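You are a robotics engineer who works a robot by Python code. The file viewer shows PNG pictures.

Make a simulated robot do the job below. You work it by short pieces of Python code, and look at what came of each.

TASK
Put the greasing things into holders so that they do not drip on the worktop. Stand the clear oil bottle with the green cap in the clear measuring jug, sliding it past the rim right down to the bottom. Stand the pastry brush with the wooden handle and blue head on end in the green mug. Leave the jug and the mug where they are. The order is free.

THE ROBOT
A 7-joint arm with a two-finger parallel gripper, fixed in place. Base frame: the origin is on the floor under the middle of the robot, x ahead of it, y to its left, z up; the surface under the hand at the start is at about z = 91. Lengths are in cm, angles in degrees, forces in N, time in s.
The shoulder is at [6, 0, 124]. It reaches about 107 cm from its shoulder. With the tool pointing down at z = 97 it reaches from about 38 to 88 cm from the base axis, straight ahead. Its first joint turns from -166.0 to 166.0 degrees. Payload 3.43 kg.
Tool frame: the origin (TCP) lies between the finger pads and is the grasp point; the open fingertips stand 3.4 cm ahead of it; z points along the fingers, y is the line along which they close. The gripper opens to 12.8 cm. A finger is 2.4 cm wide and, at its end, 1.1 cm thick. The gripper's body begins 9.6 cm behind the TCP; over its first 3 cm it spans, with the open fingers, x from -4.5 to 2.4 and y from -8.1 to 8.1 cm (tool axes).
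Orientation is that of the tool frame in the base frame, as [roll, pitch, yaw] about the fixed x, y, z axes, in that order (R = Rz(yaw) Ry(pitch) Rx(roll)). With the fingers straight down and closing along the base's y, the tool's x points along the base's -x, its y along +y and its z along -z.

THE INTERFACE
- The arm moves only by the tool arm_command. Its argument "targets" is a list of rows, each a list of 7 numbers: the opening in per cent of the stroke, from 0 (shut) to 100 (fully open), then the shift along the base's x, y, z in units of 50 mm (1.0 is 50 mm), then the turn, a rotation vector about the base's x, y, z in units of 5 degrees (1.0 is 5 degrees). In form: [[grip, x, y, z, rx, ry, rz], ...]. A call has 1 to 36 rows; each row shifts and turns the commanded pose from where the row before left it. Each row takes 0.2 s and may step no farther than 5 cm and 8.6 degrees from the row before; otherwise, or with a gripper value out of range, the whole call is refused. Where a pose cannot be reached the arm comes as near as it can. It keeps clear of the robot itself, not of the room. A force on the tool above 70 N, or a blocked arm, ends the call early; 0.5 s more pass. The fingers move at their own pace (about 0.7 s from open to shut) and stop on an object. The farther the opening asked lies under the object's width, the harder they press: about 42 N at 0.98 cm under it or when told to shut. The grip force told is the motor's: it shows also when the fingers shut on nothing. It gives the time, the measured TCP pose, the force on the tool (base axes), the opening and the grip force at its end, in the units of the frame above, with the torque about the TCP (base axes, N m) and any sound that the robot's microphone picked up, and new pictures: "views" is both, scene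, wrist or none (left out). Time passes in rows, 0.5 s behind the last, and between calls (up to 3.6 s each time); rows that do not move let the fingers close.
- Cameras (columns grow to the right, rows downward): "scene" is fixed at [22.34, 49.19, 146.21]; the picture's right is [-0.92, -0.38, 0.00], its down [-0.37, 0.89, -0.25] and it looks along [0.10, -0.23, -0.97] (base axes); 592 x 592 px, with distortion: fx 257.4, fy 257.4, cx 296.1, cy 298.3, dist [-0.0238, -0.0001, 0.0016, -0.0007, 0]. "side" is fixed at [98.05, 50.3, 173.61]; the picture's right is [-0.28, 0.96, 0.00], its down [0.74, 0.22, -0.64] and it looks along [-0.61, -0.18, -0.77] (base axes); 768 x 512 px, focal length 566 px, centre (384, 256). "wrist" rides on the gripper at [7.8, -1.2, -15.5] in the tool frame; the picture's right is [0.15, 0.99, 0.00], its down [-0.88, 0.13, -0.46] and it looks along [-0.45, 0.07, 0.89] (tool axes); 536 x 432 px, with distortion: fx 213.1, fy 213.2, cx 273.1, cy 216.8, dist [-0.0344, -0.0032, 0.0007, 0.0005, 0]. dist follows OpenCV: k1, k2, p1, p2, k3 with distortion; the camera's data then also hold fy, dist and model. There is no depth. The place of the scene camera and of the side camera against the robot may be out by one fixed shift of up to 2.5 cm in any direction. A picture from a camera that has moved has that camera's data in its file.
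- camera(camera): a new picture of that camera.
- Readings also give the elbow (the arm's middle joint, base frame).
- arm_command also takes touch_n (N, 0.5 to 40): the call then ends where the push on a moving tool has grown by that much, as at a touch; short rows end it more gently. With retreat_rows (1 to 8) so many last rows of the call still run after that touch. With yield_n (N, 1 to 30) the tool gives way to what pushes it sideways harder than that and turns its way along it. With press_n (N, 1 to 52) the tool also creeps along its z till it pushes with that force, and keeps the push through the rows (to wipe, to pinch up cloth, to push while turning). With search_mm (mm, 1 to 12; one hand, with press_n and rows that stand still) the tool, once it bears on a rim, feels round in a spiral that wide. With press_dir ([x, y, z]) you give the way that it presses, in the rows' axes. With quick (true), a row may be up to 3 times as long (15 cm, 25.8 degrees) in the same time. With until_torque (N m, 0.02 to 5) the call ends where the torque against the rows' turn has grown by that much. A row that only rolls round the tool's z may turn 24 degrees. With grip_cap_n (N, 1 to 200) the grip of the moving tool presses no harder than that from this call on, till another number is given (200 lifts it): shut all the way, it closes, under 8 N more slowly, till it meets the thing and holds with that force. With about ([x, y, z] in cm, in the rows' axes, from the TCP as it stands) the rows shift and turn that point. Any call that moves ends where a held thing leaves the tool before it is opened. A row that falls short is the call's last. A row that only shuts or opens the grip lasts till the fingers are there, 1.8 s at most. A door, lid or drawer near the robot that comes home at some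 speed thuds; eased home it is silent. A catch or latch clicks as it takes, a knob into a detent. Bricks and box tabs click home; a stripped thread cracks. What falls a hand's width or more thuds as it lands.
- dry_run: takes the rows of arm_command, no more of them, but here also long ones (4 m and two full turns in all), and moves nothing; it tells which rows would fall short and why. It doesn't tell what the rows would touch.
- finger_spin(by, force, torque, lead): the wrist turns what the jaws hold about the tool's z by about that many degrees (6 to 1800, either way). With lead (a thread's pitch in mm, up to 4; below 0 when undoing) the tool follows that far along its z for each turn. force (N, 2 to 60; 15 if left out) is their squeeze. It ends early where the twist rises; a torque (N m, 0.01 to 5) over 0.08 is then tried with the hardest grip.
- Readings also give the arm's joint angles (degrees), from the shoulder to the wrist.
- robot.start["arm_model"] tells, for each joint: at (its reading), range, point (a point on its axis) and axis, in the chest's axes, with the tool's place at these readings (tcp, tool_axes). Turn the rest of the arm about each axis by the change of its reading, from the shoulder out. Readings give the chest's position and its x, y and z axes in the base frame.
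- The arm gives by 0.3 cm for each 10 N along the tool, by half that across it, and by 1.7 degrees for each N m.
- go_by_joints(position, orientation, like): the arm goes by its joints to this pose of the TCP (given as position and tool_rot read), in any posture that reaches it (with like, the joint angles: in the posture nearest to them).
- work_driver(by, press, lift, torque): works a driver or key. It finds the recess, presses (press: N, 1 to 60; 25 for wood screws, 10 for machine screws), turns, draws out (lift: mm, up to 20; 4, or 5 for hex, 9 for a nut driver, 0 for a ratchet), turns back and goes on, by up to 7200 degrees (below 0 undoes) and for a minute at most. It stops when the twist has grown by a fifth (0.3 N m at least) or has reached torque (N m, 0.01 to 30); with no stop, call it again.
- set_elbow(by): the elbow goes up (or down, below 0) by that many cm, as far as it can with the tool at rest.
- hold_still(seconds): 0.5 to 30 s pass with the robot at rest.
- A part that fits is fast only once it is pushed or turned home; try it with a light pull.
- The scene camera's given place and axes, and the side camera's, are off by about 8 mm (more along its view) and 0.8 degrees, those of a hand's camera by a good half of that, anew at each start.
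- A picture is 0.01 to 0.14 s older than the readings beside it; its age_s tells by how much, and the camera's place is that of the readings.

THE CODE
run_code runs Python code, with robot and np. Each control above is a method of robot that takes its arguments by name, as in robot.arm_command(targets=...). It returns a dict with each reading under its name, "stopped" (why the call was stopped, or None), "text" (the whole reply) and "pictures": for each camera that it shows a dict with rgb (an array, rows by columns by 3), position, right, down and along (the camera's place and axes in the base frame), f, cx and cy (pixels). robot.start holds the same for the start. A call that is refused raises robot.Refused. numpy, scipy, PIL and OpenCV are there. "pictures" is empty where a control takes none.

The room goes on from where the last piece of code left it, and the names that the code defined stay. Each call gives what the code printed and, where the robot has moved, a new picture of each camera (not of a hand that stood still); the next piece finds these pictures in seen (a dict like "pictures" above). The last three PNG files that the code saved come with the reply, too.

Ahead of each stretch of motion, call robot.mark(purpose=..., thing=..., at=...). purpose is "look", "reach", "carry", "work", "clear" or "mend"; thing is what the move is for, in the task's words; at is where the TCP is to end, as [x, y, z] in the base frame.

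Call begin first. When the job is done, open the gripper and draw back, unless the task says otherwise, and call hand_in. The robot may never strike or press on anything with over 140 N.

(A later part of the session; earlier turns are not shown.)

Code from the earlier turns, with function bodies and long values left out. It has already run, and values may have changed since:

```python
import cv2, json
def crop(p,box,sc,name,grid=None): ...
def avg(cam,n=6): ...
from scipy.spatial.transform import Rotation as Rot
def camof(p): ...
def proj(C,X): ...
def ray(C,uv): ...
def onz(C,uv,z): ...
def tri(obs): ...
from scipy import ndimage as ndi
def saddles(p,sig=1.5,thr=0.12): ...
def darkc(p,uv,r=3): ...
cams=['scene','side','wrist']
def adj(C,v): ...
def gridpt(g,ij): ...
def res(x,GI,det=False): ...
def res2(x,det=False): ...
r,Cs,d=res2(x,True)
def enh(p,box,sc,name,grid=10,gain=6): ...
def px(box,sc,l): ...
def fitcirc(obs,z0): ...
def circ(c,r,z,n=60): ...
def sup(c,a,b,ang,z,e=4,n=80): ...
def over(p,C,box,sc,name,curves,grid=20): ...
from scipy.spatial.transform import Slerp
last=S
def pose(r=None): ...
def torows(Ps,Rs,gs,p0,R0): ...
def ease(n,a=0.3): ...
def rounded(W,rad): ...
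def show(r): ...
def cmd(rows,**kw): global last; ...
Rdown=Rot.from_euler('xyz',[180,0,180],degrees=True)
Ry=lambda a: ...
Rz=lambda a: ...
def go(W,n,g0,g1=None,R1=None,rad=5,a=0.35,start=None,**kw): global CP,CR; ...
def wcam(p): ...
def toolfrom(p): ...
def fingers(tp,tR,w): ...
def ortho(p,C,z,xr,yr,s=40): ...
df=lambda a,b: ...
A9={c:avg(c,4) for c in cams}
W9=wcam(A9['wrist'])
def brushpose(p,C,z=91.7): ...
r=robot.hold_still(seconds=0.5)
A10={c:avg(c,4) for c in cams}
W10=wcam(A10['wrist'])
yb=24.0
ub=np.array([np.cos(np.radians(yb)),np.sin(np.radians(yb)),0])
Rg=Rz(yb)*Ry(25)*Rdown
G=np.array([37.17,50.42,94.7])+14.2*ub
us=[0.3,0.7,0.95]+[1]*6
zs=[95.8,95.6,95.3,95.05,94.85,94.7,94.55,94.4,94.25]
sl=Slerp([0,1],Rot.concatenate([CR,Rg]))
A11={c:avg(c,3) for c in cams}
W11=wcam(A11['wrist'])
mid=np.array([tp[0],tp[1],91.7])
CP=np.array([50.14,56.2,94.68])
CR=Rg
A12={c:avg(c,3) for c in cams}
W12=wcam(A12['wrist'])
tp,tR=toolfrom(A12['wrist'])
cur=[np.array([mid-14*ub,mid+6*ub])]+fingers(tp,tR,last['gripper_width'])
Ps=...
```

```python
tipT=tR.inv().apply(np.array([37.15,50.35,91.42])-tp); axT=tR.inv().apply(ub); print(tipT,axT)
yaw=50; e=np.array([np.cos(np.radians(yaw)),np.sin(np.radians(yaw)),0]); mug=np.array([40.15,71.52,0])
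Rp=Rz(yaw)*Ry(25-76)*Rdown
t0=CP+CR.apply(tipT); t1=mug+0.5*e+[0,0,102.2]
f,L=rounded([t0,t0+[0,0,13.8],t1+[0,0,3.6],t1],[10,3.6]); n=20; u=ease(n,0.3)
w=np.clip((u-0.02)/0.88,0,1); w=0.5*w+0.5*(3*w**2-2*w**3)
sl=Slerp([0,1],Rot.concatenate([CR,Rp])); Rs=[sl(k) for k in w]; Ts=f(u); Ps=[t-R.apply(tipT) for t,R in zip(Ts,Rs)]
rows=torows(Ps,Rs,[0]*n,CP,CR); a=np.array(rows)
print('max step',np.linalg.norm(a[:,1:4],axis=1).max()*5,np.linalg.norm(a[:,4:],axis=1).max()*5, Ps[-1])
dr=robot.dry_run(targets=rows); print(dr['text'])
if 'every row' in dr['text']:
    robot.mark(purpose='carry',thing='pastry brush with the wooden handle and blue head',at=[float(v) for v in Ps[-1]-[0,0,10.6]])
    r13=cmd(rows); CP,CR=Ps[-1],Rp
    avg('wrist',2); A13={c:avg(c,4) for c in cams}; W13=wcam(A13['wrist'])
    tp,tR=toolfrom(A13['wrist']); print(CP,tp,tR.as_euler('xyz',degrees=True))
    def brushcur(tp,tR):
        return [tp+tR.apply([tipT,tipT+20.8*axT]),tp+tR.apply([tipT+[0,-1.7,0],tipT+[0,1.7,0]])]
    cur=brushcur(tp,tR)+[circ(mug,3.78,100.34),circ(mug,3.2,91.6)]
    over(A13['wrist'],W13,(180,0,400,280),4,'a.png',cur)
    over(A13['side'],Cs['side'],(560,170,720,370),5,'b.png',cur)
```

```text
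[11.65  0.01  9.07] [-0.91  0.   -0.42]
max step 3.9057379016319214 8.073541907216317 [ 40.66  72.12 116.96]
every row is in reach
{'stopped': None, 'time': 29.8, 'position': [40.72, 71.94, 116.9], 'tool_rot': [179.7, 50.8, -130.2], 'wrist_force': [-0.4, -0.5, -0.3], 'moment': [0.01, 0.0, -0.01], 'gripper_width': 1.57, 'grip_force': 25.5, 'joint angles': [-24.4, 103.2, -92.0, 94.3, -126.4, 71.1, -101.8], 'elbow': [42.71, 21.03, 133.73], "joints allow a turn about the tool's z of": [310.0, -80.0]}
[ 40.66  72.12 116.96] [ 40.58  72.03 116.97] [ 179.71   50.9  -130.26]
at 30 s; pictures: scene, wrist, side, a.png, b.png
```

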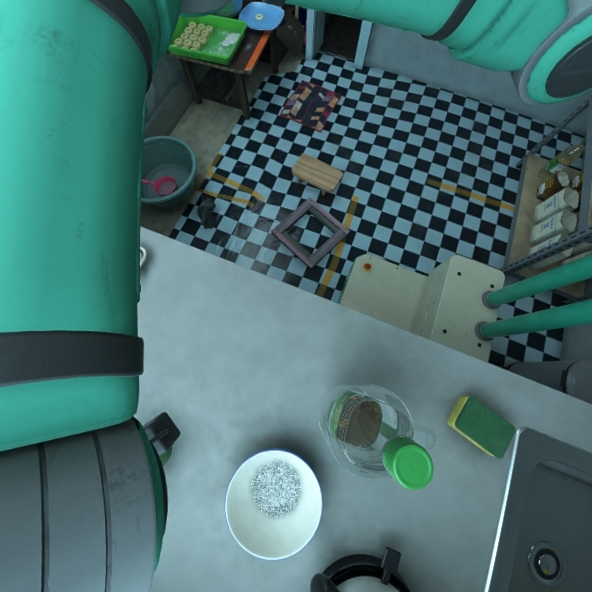

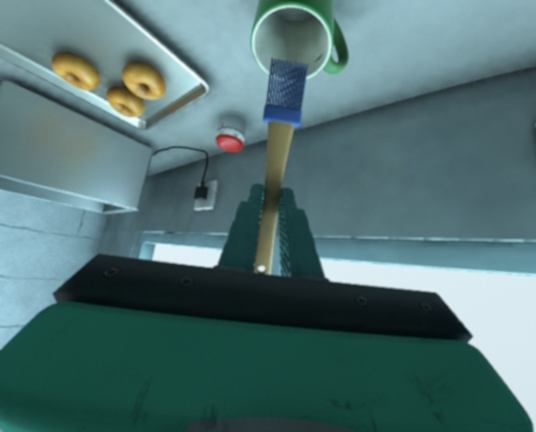

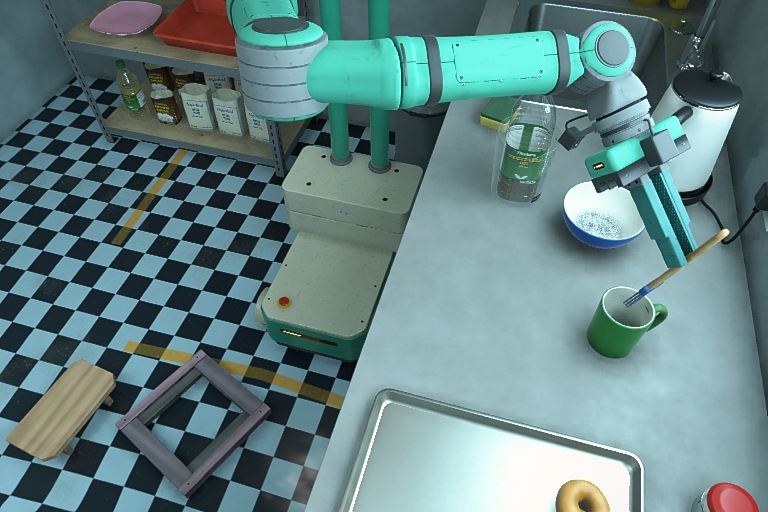

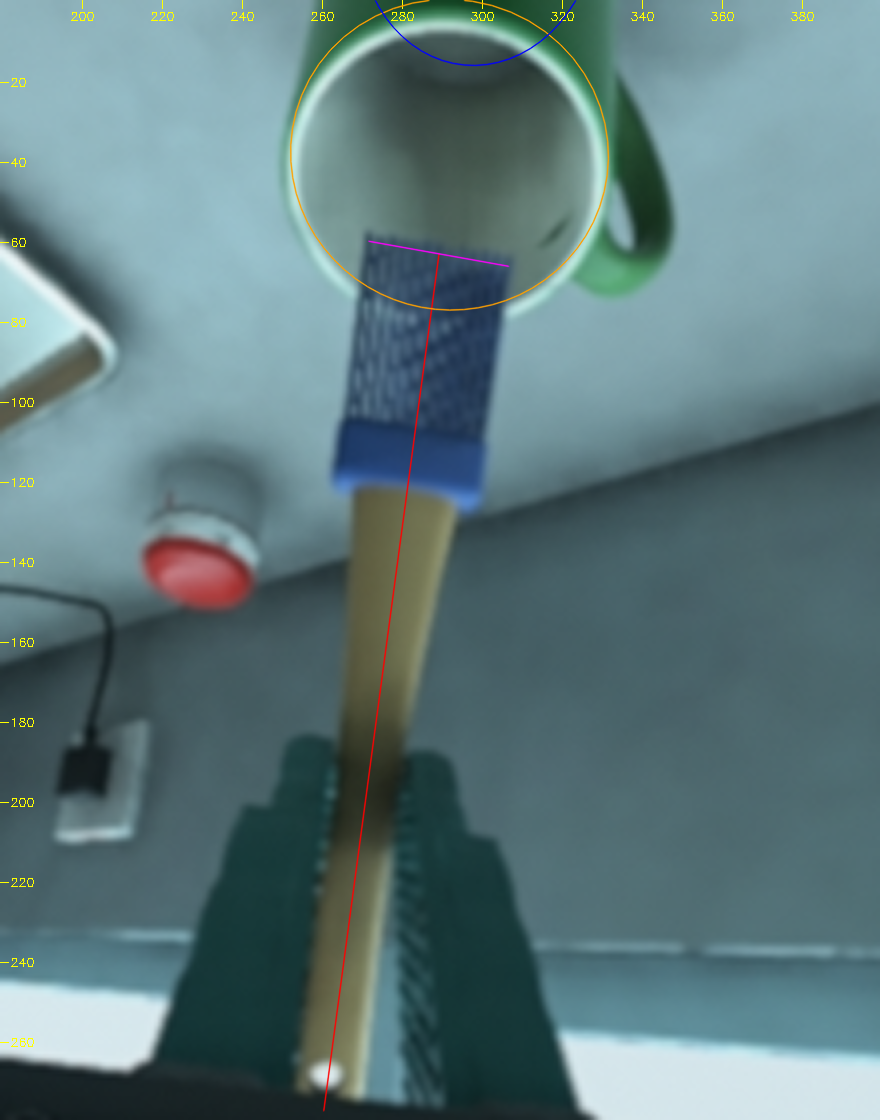

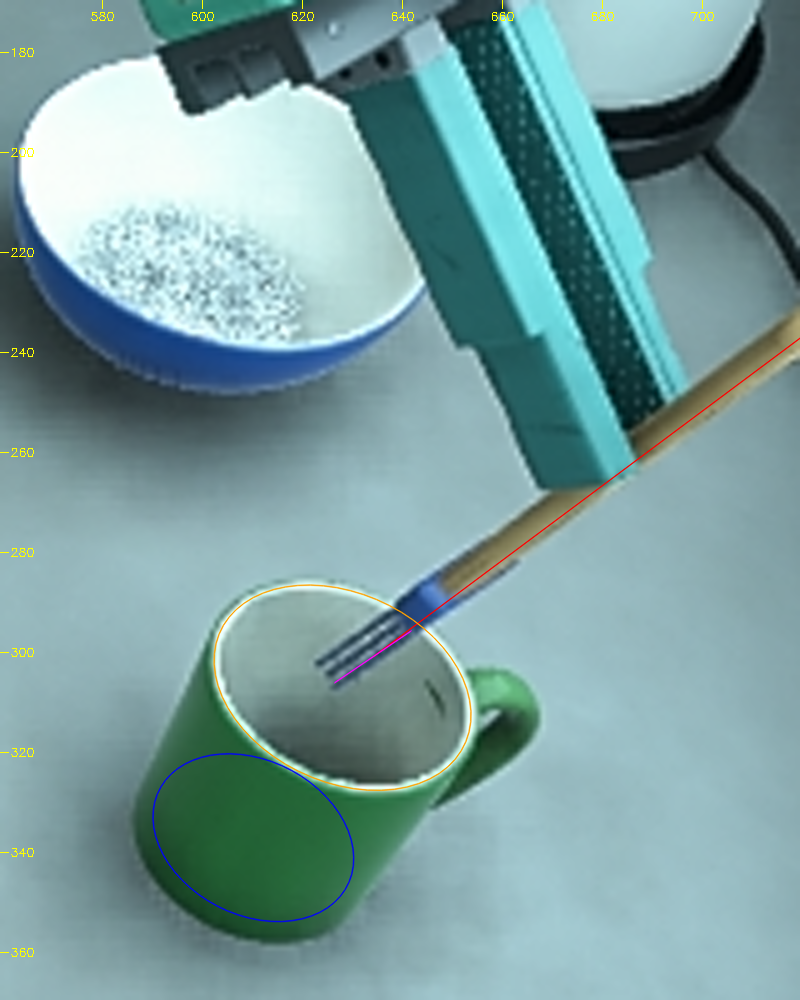

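```python
tg=CP+0.4*e+[0,0,-9.3]
robot.mark(purpose='carry',thing='pastry brush with the wooden handle and blue head',at=[float(v) for v in tg-[0,0,1.2]])
r14=go([tg],8,0,R1=Rp,a=0.35)
if not r14['stopped'] and np.linalg.norm(r14['wrist_force'])<2:
    r15=cmd([[0,0,0,-0.25/5,0,0,0]]*2+[[0,0,0,-0.15/5,0,0,0]]*9,touch_n=2)
avg('wrist',2); A15={c:avg(c,4) for c in cams}; W15=wcam(A15['wrist'])
tp,tR=toolfrom(A15['wrist']); print(CP,tp,tR.as_euler('xyz',degrees=True),'tip',tp+tR.apply(tipT))
cur=brushcur(tp,tR)+[circ(mug,3.78,100.34),circ(mug,3.2,91.6)]
over(A15['wrist'],W15,(180,0,400,280),4,'a.png',cur)
over(A15['side'],Cs['side'],(560,170,720,370),5,'b.png',cur)
```

```text
{'stopped': None, 'time': 31.7, 'position': [40.91, 72.4, 107.53], 'tool_rot': [179.7, 50.9, -130.2], 'wrist_force': [0.1, 0.1, 0.0], 'moment': [0.01, 0.01, 0.01], 'gripper_width': 1.57, 'grip_force': 25.2, 'joint angles': [-25.0, 96.5, -97.7, 94.9, -135.1, 68.5, -96.9], 'elbow': [43.26, 22.0, 128.44], "joints allow a turn about the tool's z of": [300.0, -90.0]}
{'stopped': "stopped in row 8: the force on the tool changed by as much as was asked; the commanded pose now lies on the row's line, as far along as the tool got", 'time': 33.9, 'position': [40.77, 72.22, 106.4], 'tool_rot': [179.8, 50.9, -130.1], 'wrist_force': [-0.6, 0.6, 0.3], 'moment': [-0.05, -0.02, 0.0], 'gripper_width': 1.57, 'grip_force': 25.6, 'joint angles': [-25.2, 95.8, -98.4, 94.8, -136.1, 68.3, -96.3], 'elbow': [43.43, 22.23, 128.07], "joints allow a turn about the tool's z of": [300.0, -90.0], 'stopped in row 8': "the force on the tool changed by as much as was asked; the commanded pose now lies on the row's line, as far along as the tool got"}
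[ 40.92  72.42 107.66] [ 40.74  72.32 106.56] [ 179.71   50.85 -130.3 ] tip [40.49 72.11 91.8 ]
at 34 s; pictures: scene, wrist, side, a.png, b.png
```

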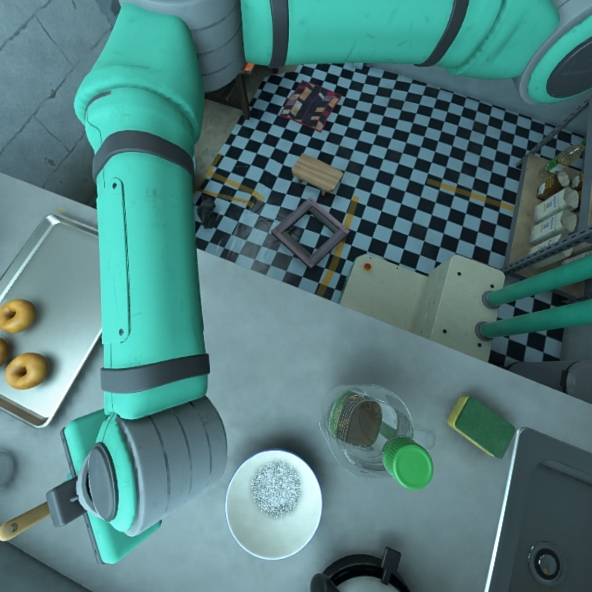

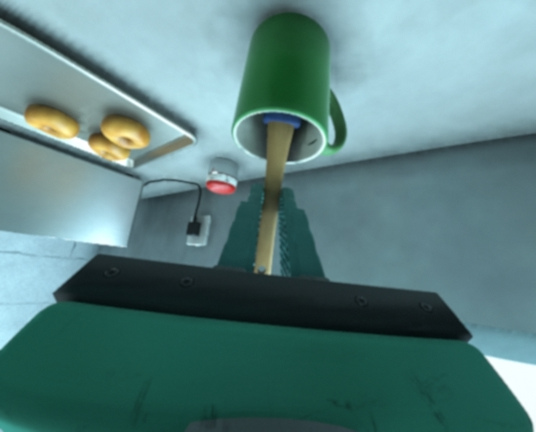

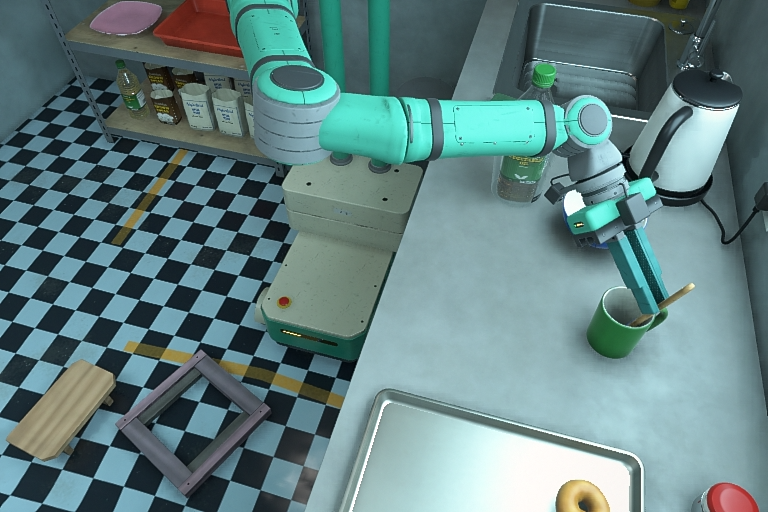

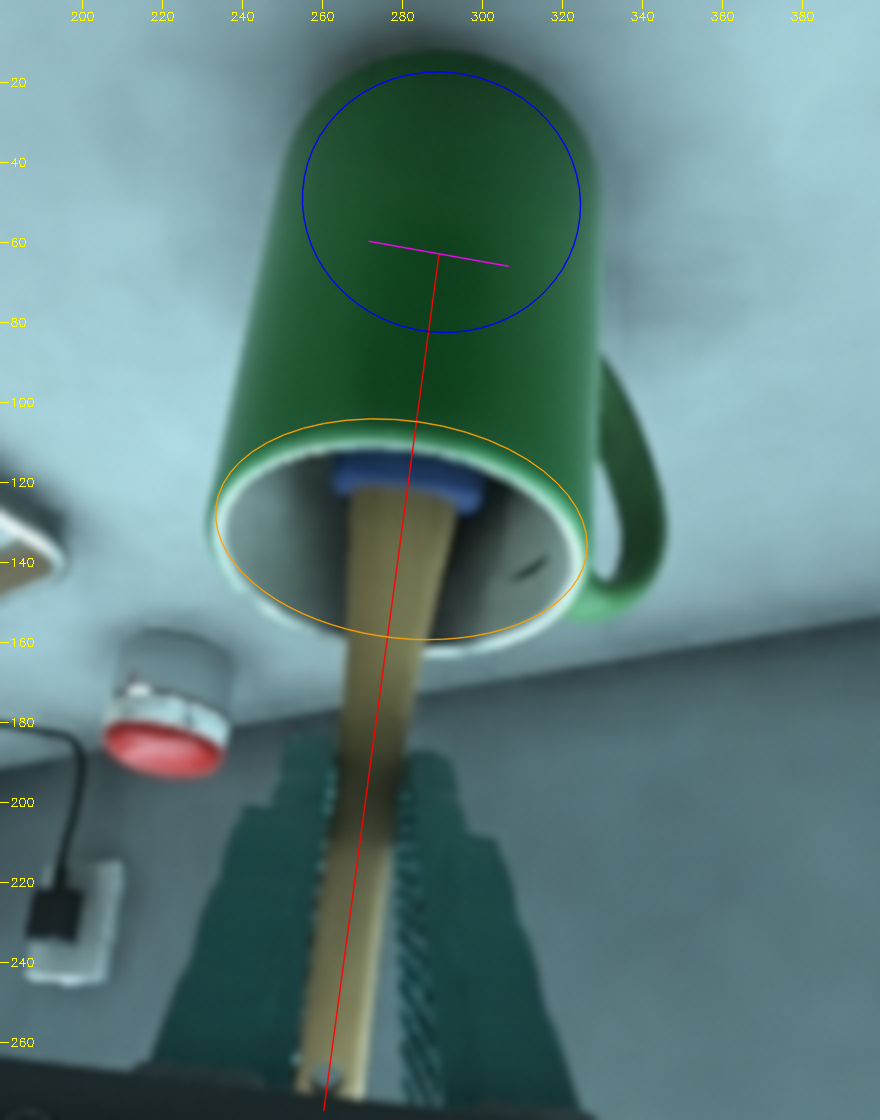

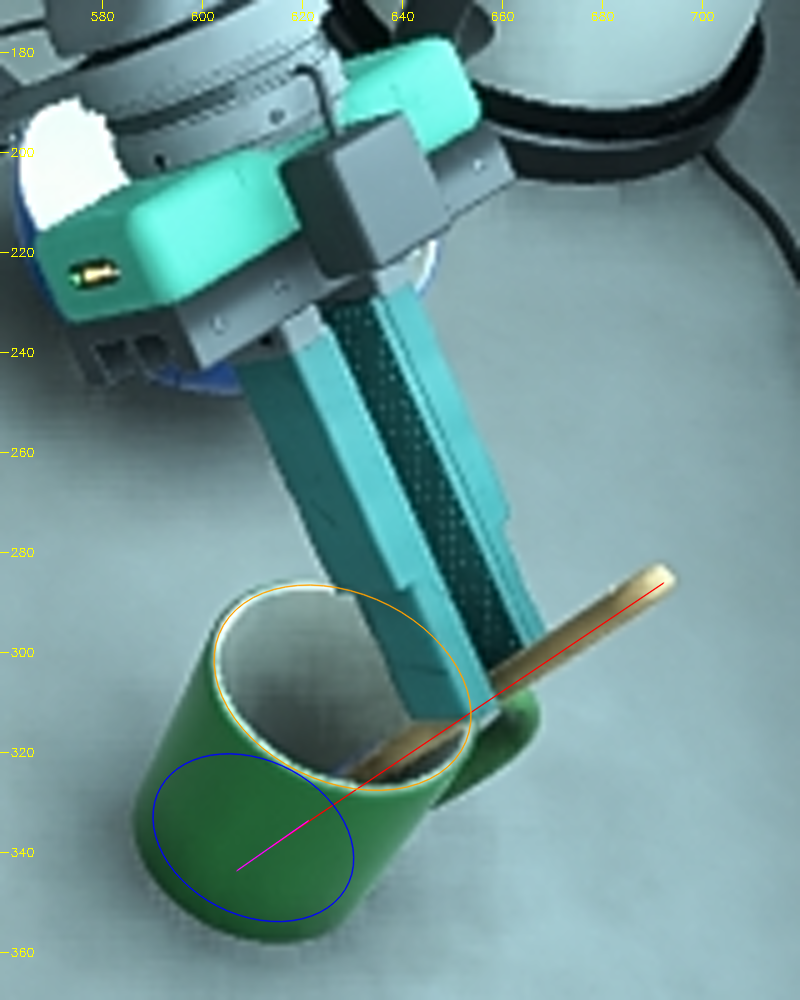

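```python
CP=np.array([40.85,72.38,106.5]); CR=Rp
back=-Rp.apply([0,0,1]); end=CP+7*back+[0,0,8]-2*np.array([0,1,0])
robot.mark(purpose='clear',thing='pastry brush with the wooden handle and blue head',at=[float(v) for v in end])
f,L=rounded([CP,CP+6*back,end],4); Ps=[CP,CP]+list(f(ease(8,0.4)))
r16=cmd(torows(Ps,[Rp]*10,[20,34]+[40]*8,CP,CR)); CP=end
r17=robot.hold_still(seconds=1.0); show(r17)
A17={c:avg(c,6) for c in cams}; W17=wcam(A17['wrist'])
cur=[circ((9.15,51.87),5.87,105.44),circ((9.02,51.83),4.65,91.32),circ((40.12,71.5),3.78,100.34)]
crop(A17['wrist'],(180,0,400,220),4,'a.png',20)
over(A17['side'],Cs['side'],(470,40,730,380),3,'b.png',cur)
over(A17['scene'],Cs['scene'],(300,360,460,510),6,'c.png',cur)
```

```text
{'stopped': None, 'time': 36.6, 'position': [37.62, 66.03, 119.08], 'tool_rot': [179.9, 50.9, -130.1], 'wrist_force': [0.1, 0.5, 0.9], 'moment': [0.01, -0.01, 0.01], 'gripper_width': 5.16, 'grip_force': 0.0, 'joint angles': [-19.1, 105.9, -88.8, 106.5, -124.9, 76.5, -96.7], 'elbow': [44.25, 17.57, 135.96], "joints allow a turn about the tool's z of": [310.0, -60.0]}
{'stopped': None, 'time': 37.6, 'position': [37.6, 66.19, 118.98], 'tool_rot': [179.9, 50.9, -130.1], 'wrist_force': [-0.1, 0.1, -1.2], 'mean force': [-0.08, -0.17, -0.2], 'moment': [0.04, 0.01, 0.0], 'gripper_width': 5.16, 'grip_force': 0.0, 'joint angles': [-19.1, 105.9, -88.8, 106.5, -124.9, 76.5, -96.7], 'elbow': [44.25, 17.57, 135.96]}
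at 38 s; pictures: scene, wrist, side, a.png, b.png, c.png
```

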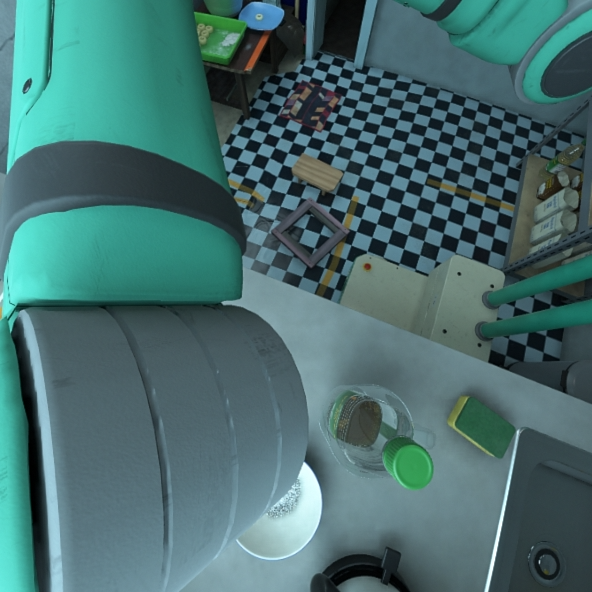

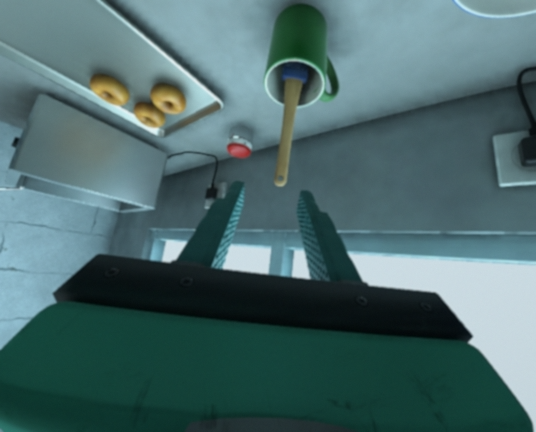

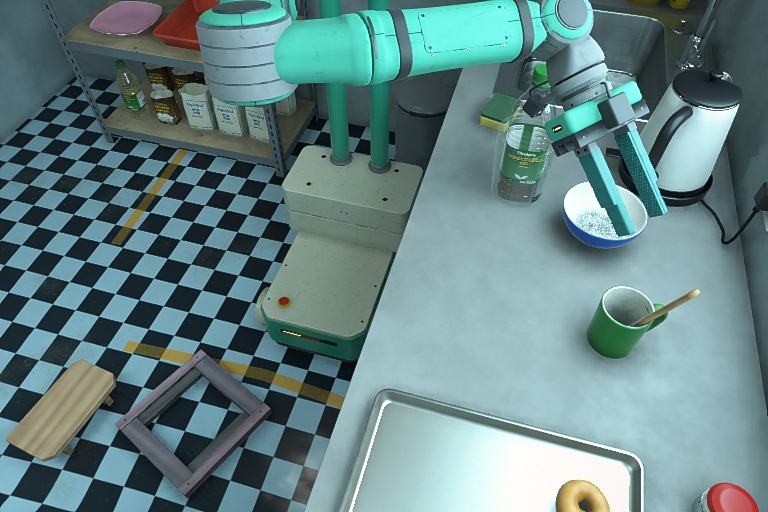

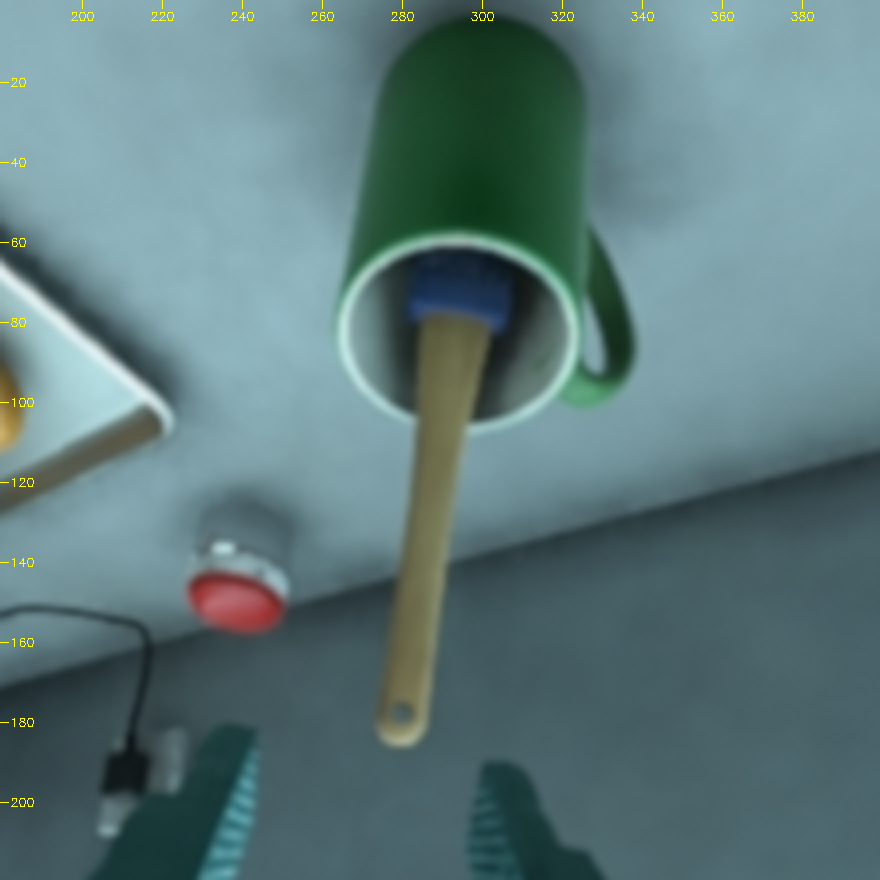

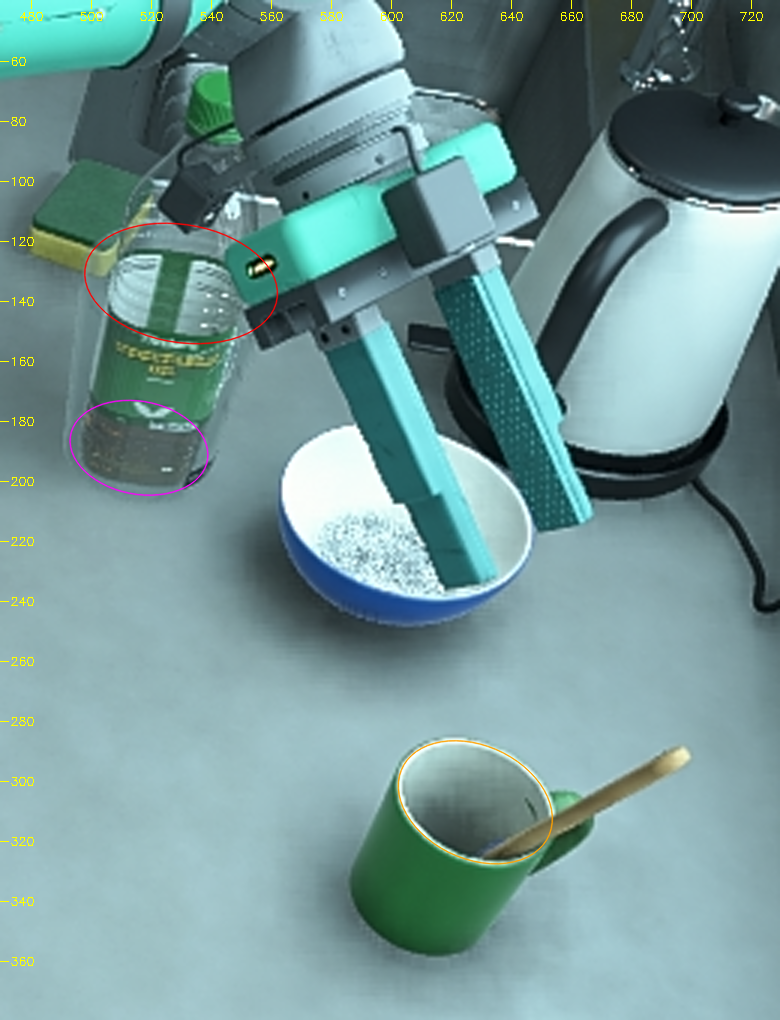

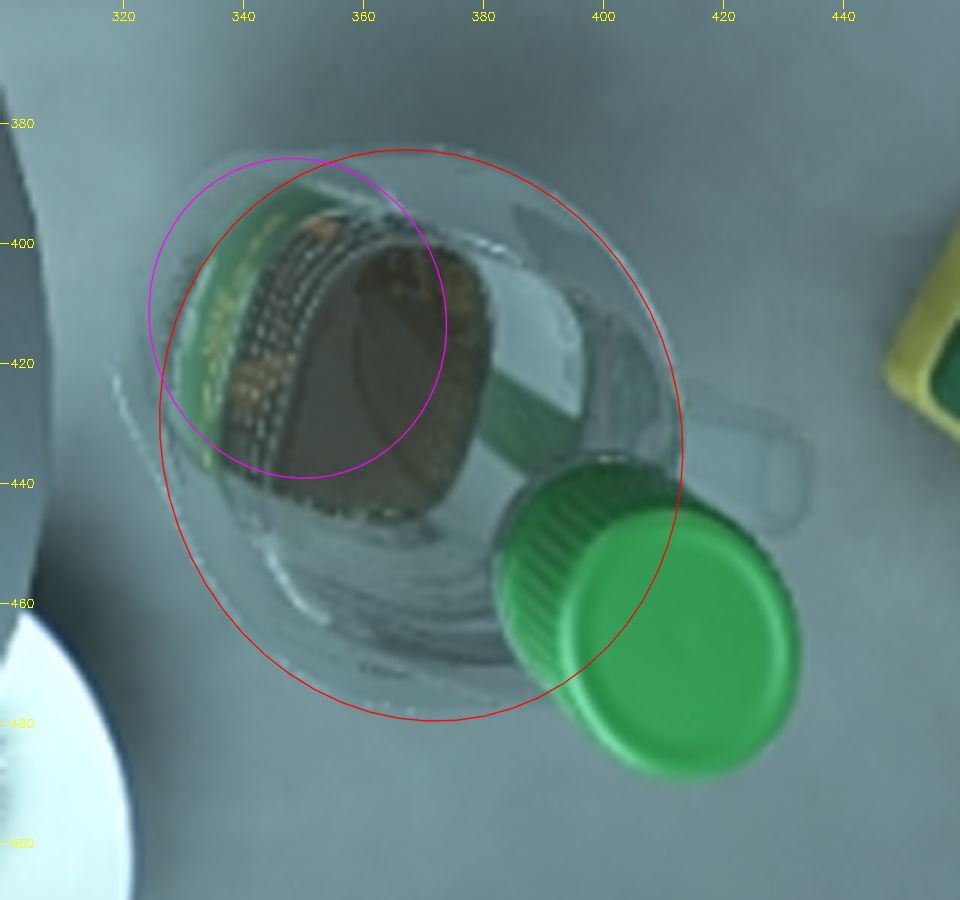

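```python
r=robot.hold_still(seconds=2.0)
A18={c:avg(c,6) for c in cams}
for c,(x0,y0,x1,y1) in(('side',(580,275,710,365)),('wrist',(260,0,345,190)),('scene',(320,380,440,495))):
    print(c,'largest change',np.abs(ndi.gaussian_filter((A18[c]['rgbf']-A17[c]['rgbf']).mean(2),1))[y0:y1,x0:x1].max().round(1))
top=tri([(Cs['side'],np.array((697,291.3))),(W17,np.array((280,185)))]); v=top[0]-np.array([40.4,72.0,91.7]); print(top,'lean',np.degrees(np.arccos(v[2]/np.linalg.norm(v))),'len',np.linalg.norm(v))
print('cap',tri([(Cs['side'],np.array((545.5,70))),(Cs['scene'],np.array((412.5,466.5)))]))
```

```text
side largest change 0.6
wrist largest change 2.4
scene largest change 0.7
(array([ 44.35,  76.68, 111.88]), [array([ 0.6, -0.4]), array([-0.4, -0.5])]) lean 16.87443611184464 len 21.086813025620017
cap (array([  9.26,  51.85, 118.63]), [array([-0.4,  0. ]), array([-0.1,  0.8])])
at 40 s; pictures: scene, wrist, side
```

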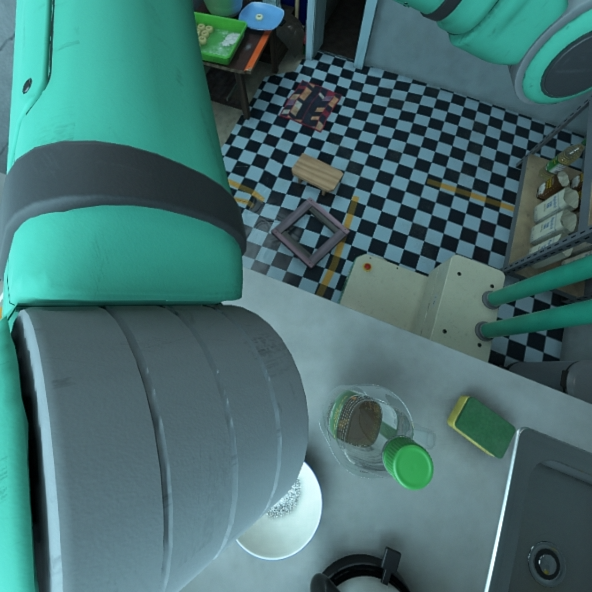

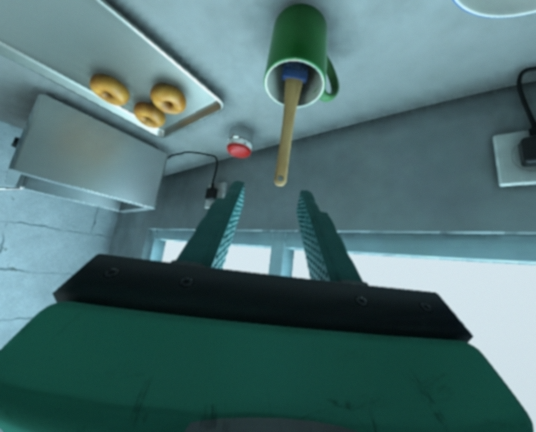

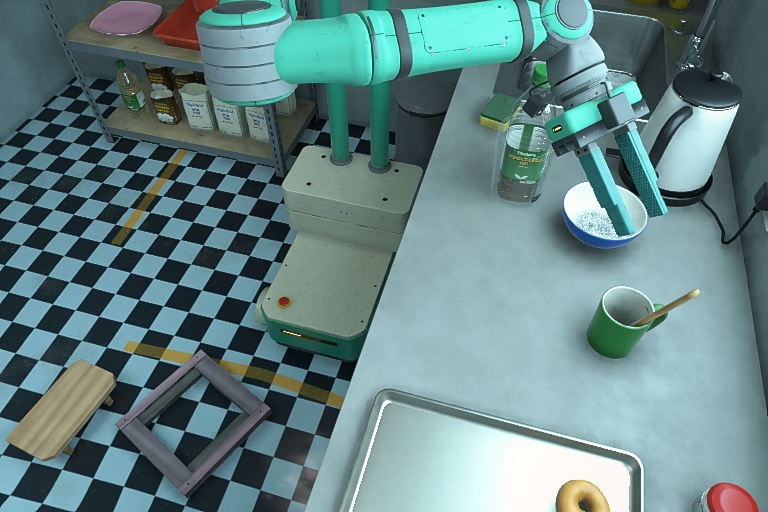

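Request:
hand_in()

```text
Handed in.
```

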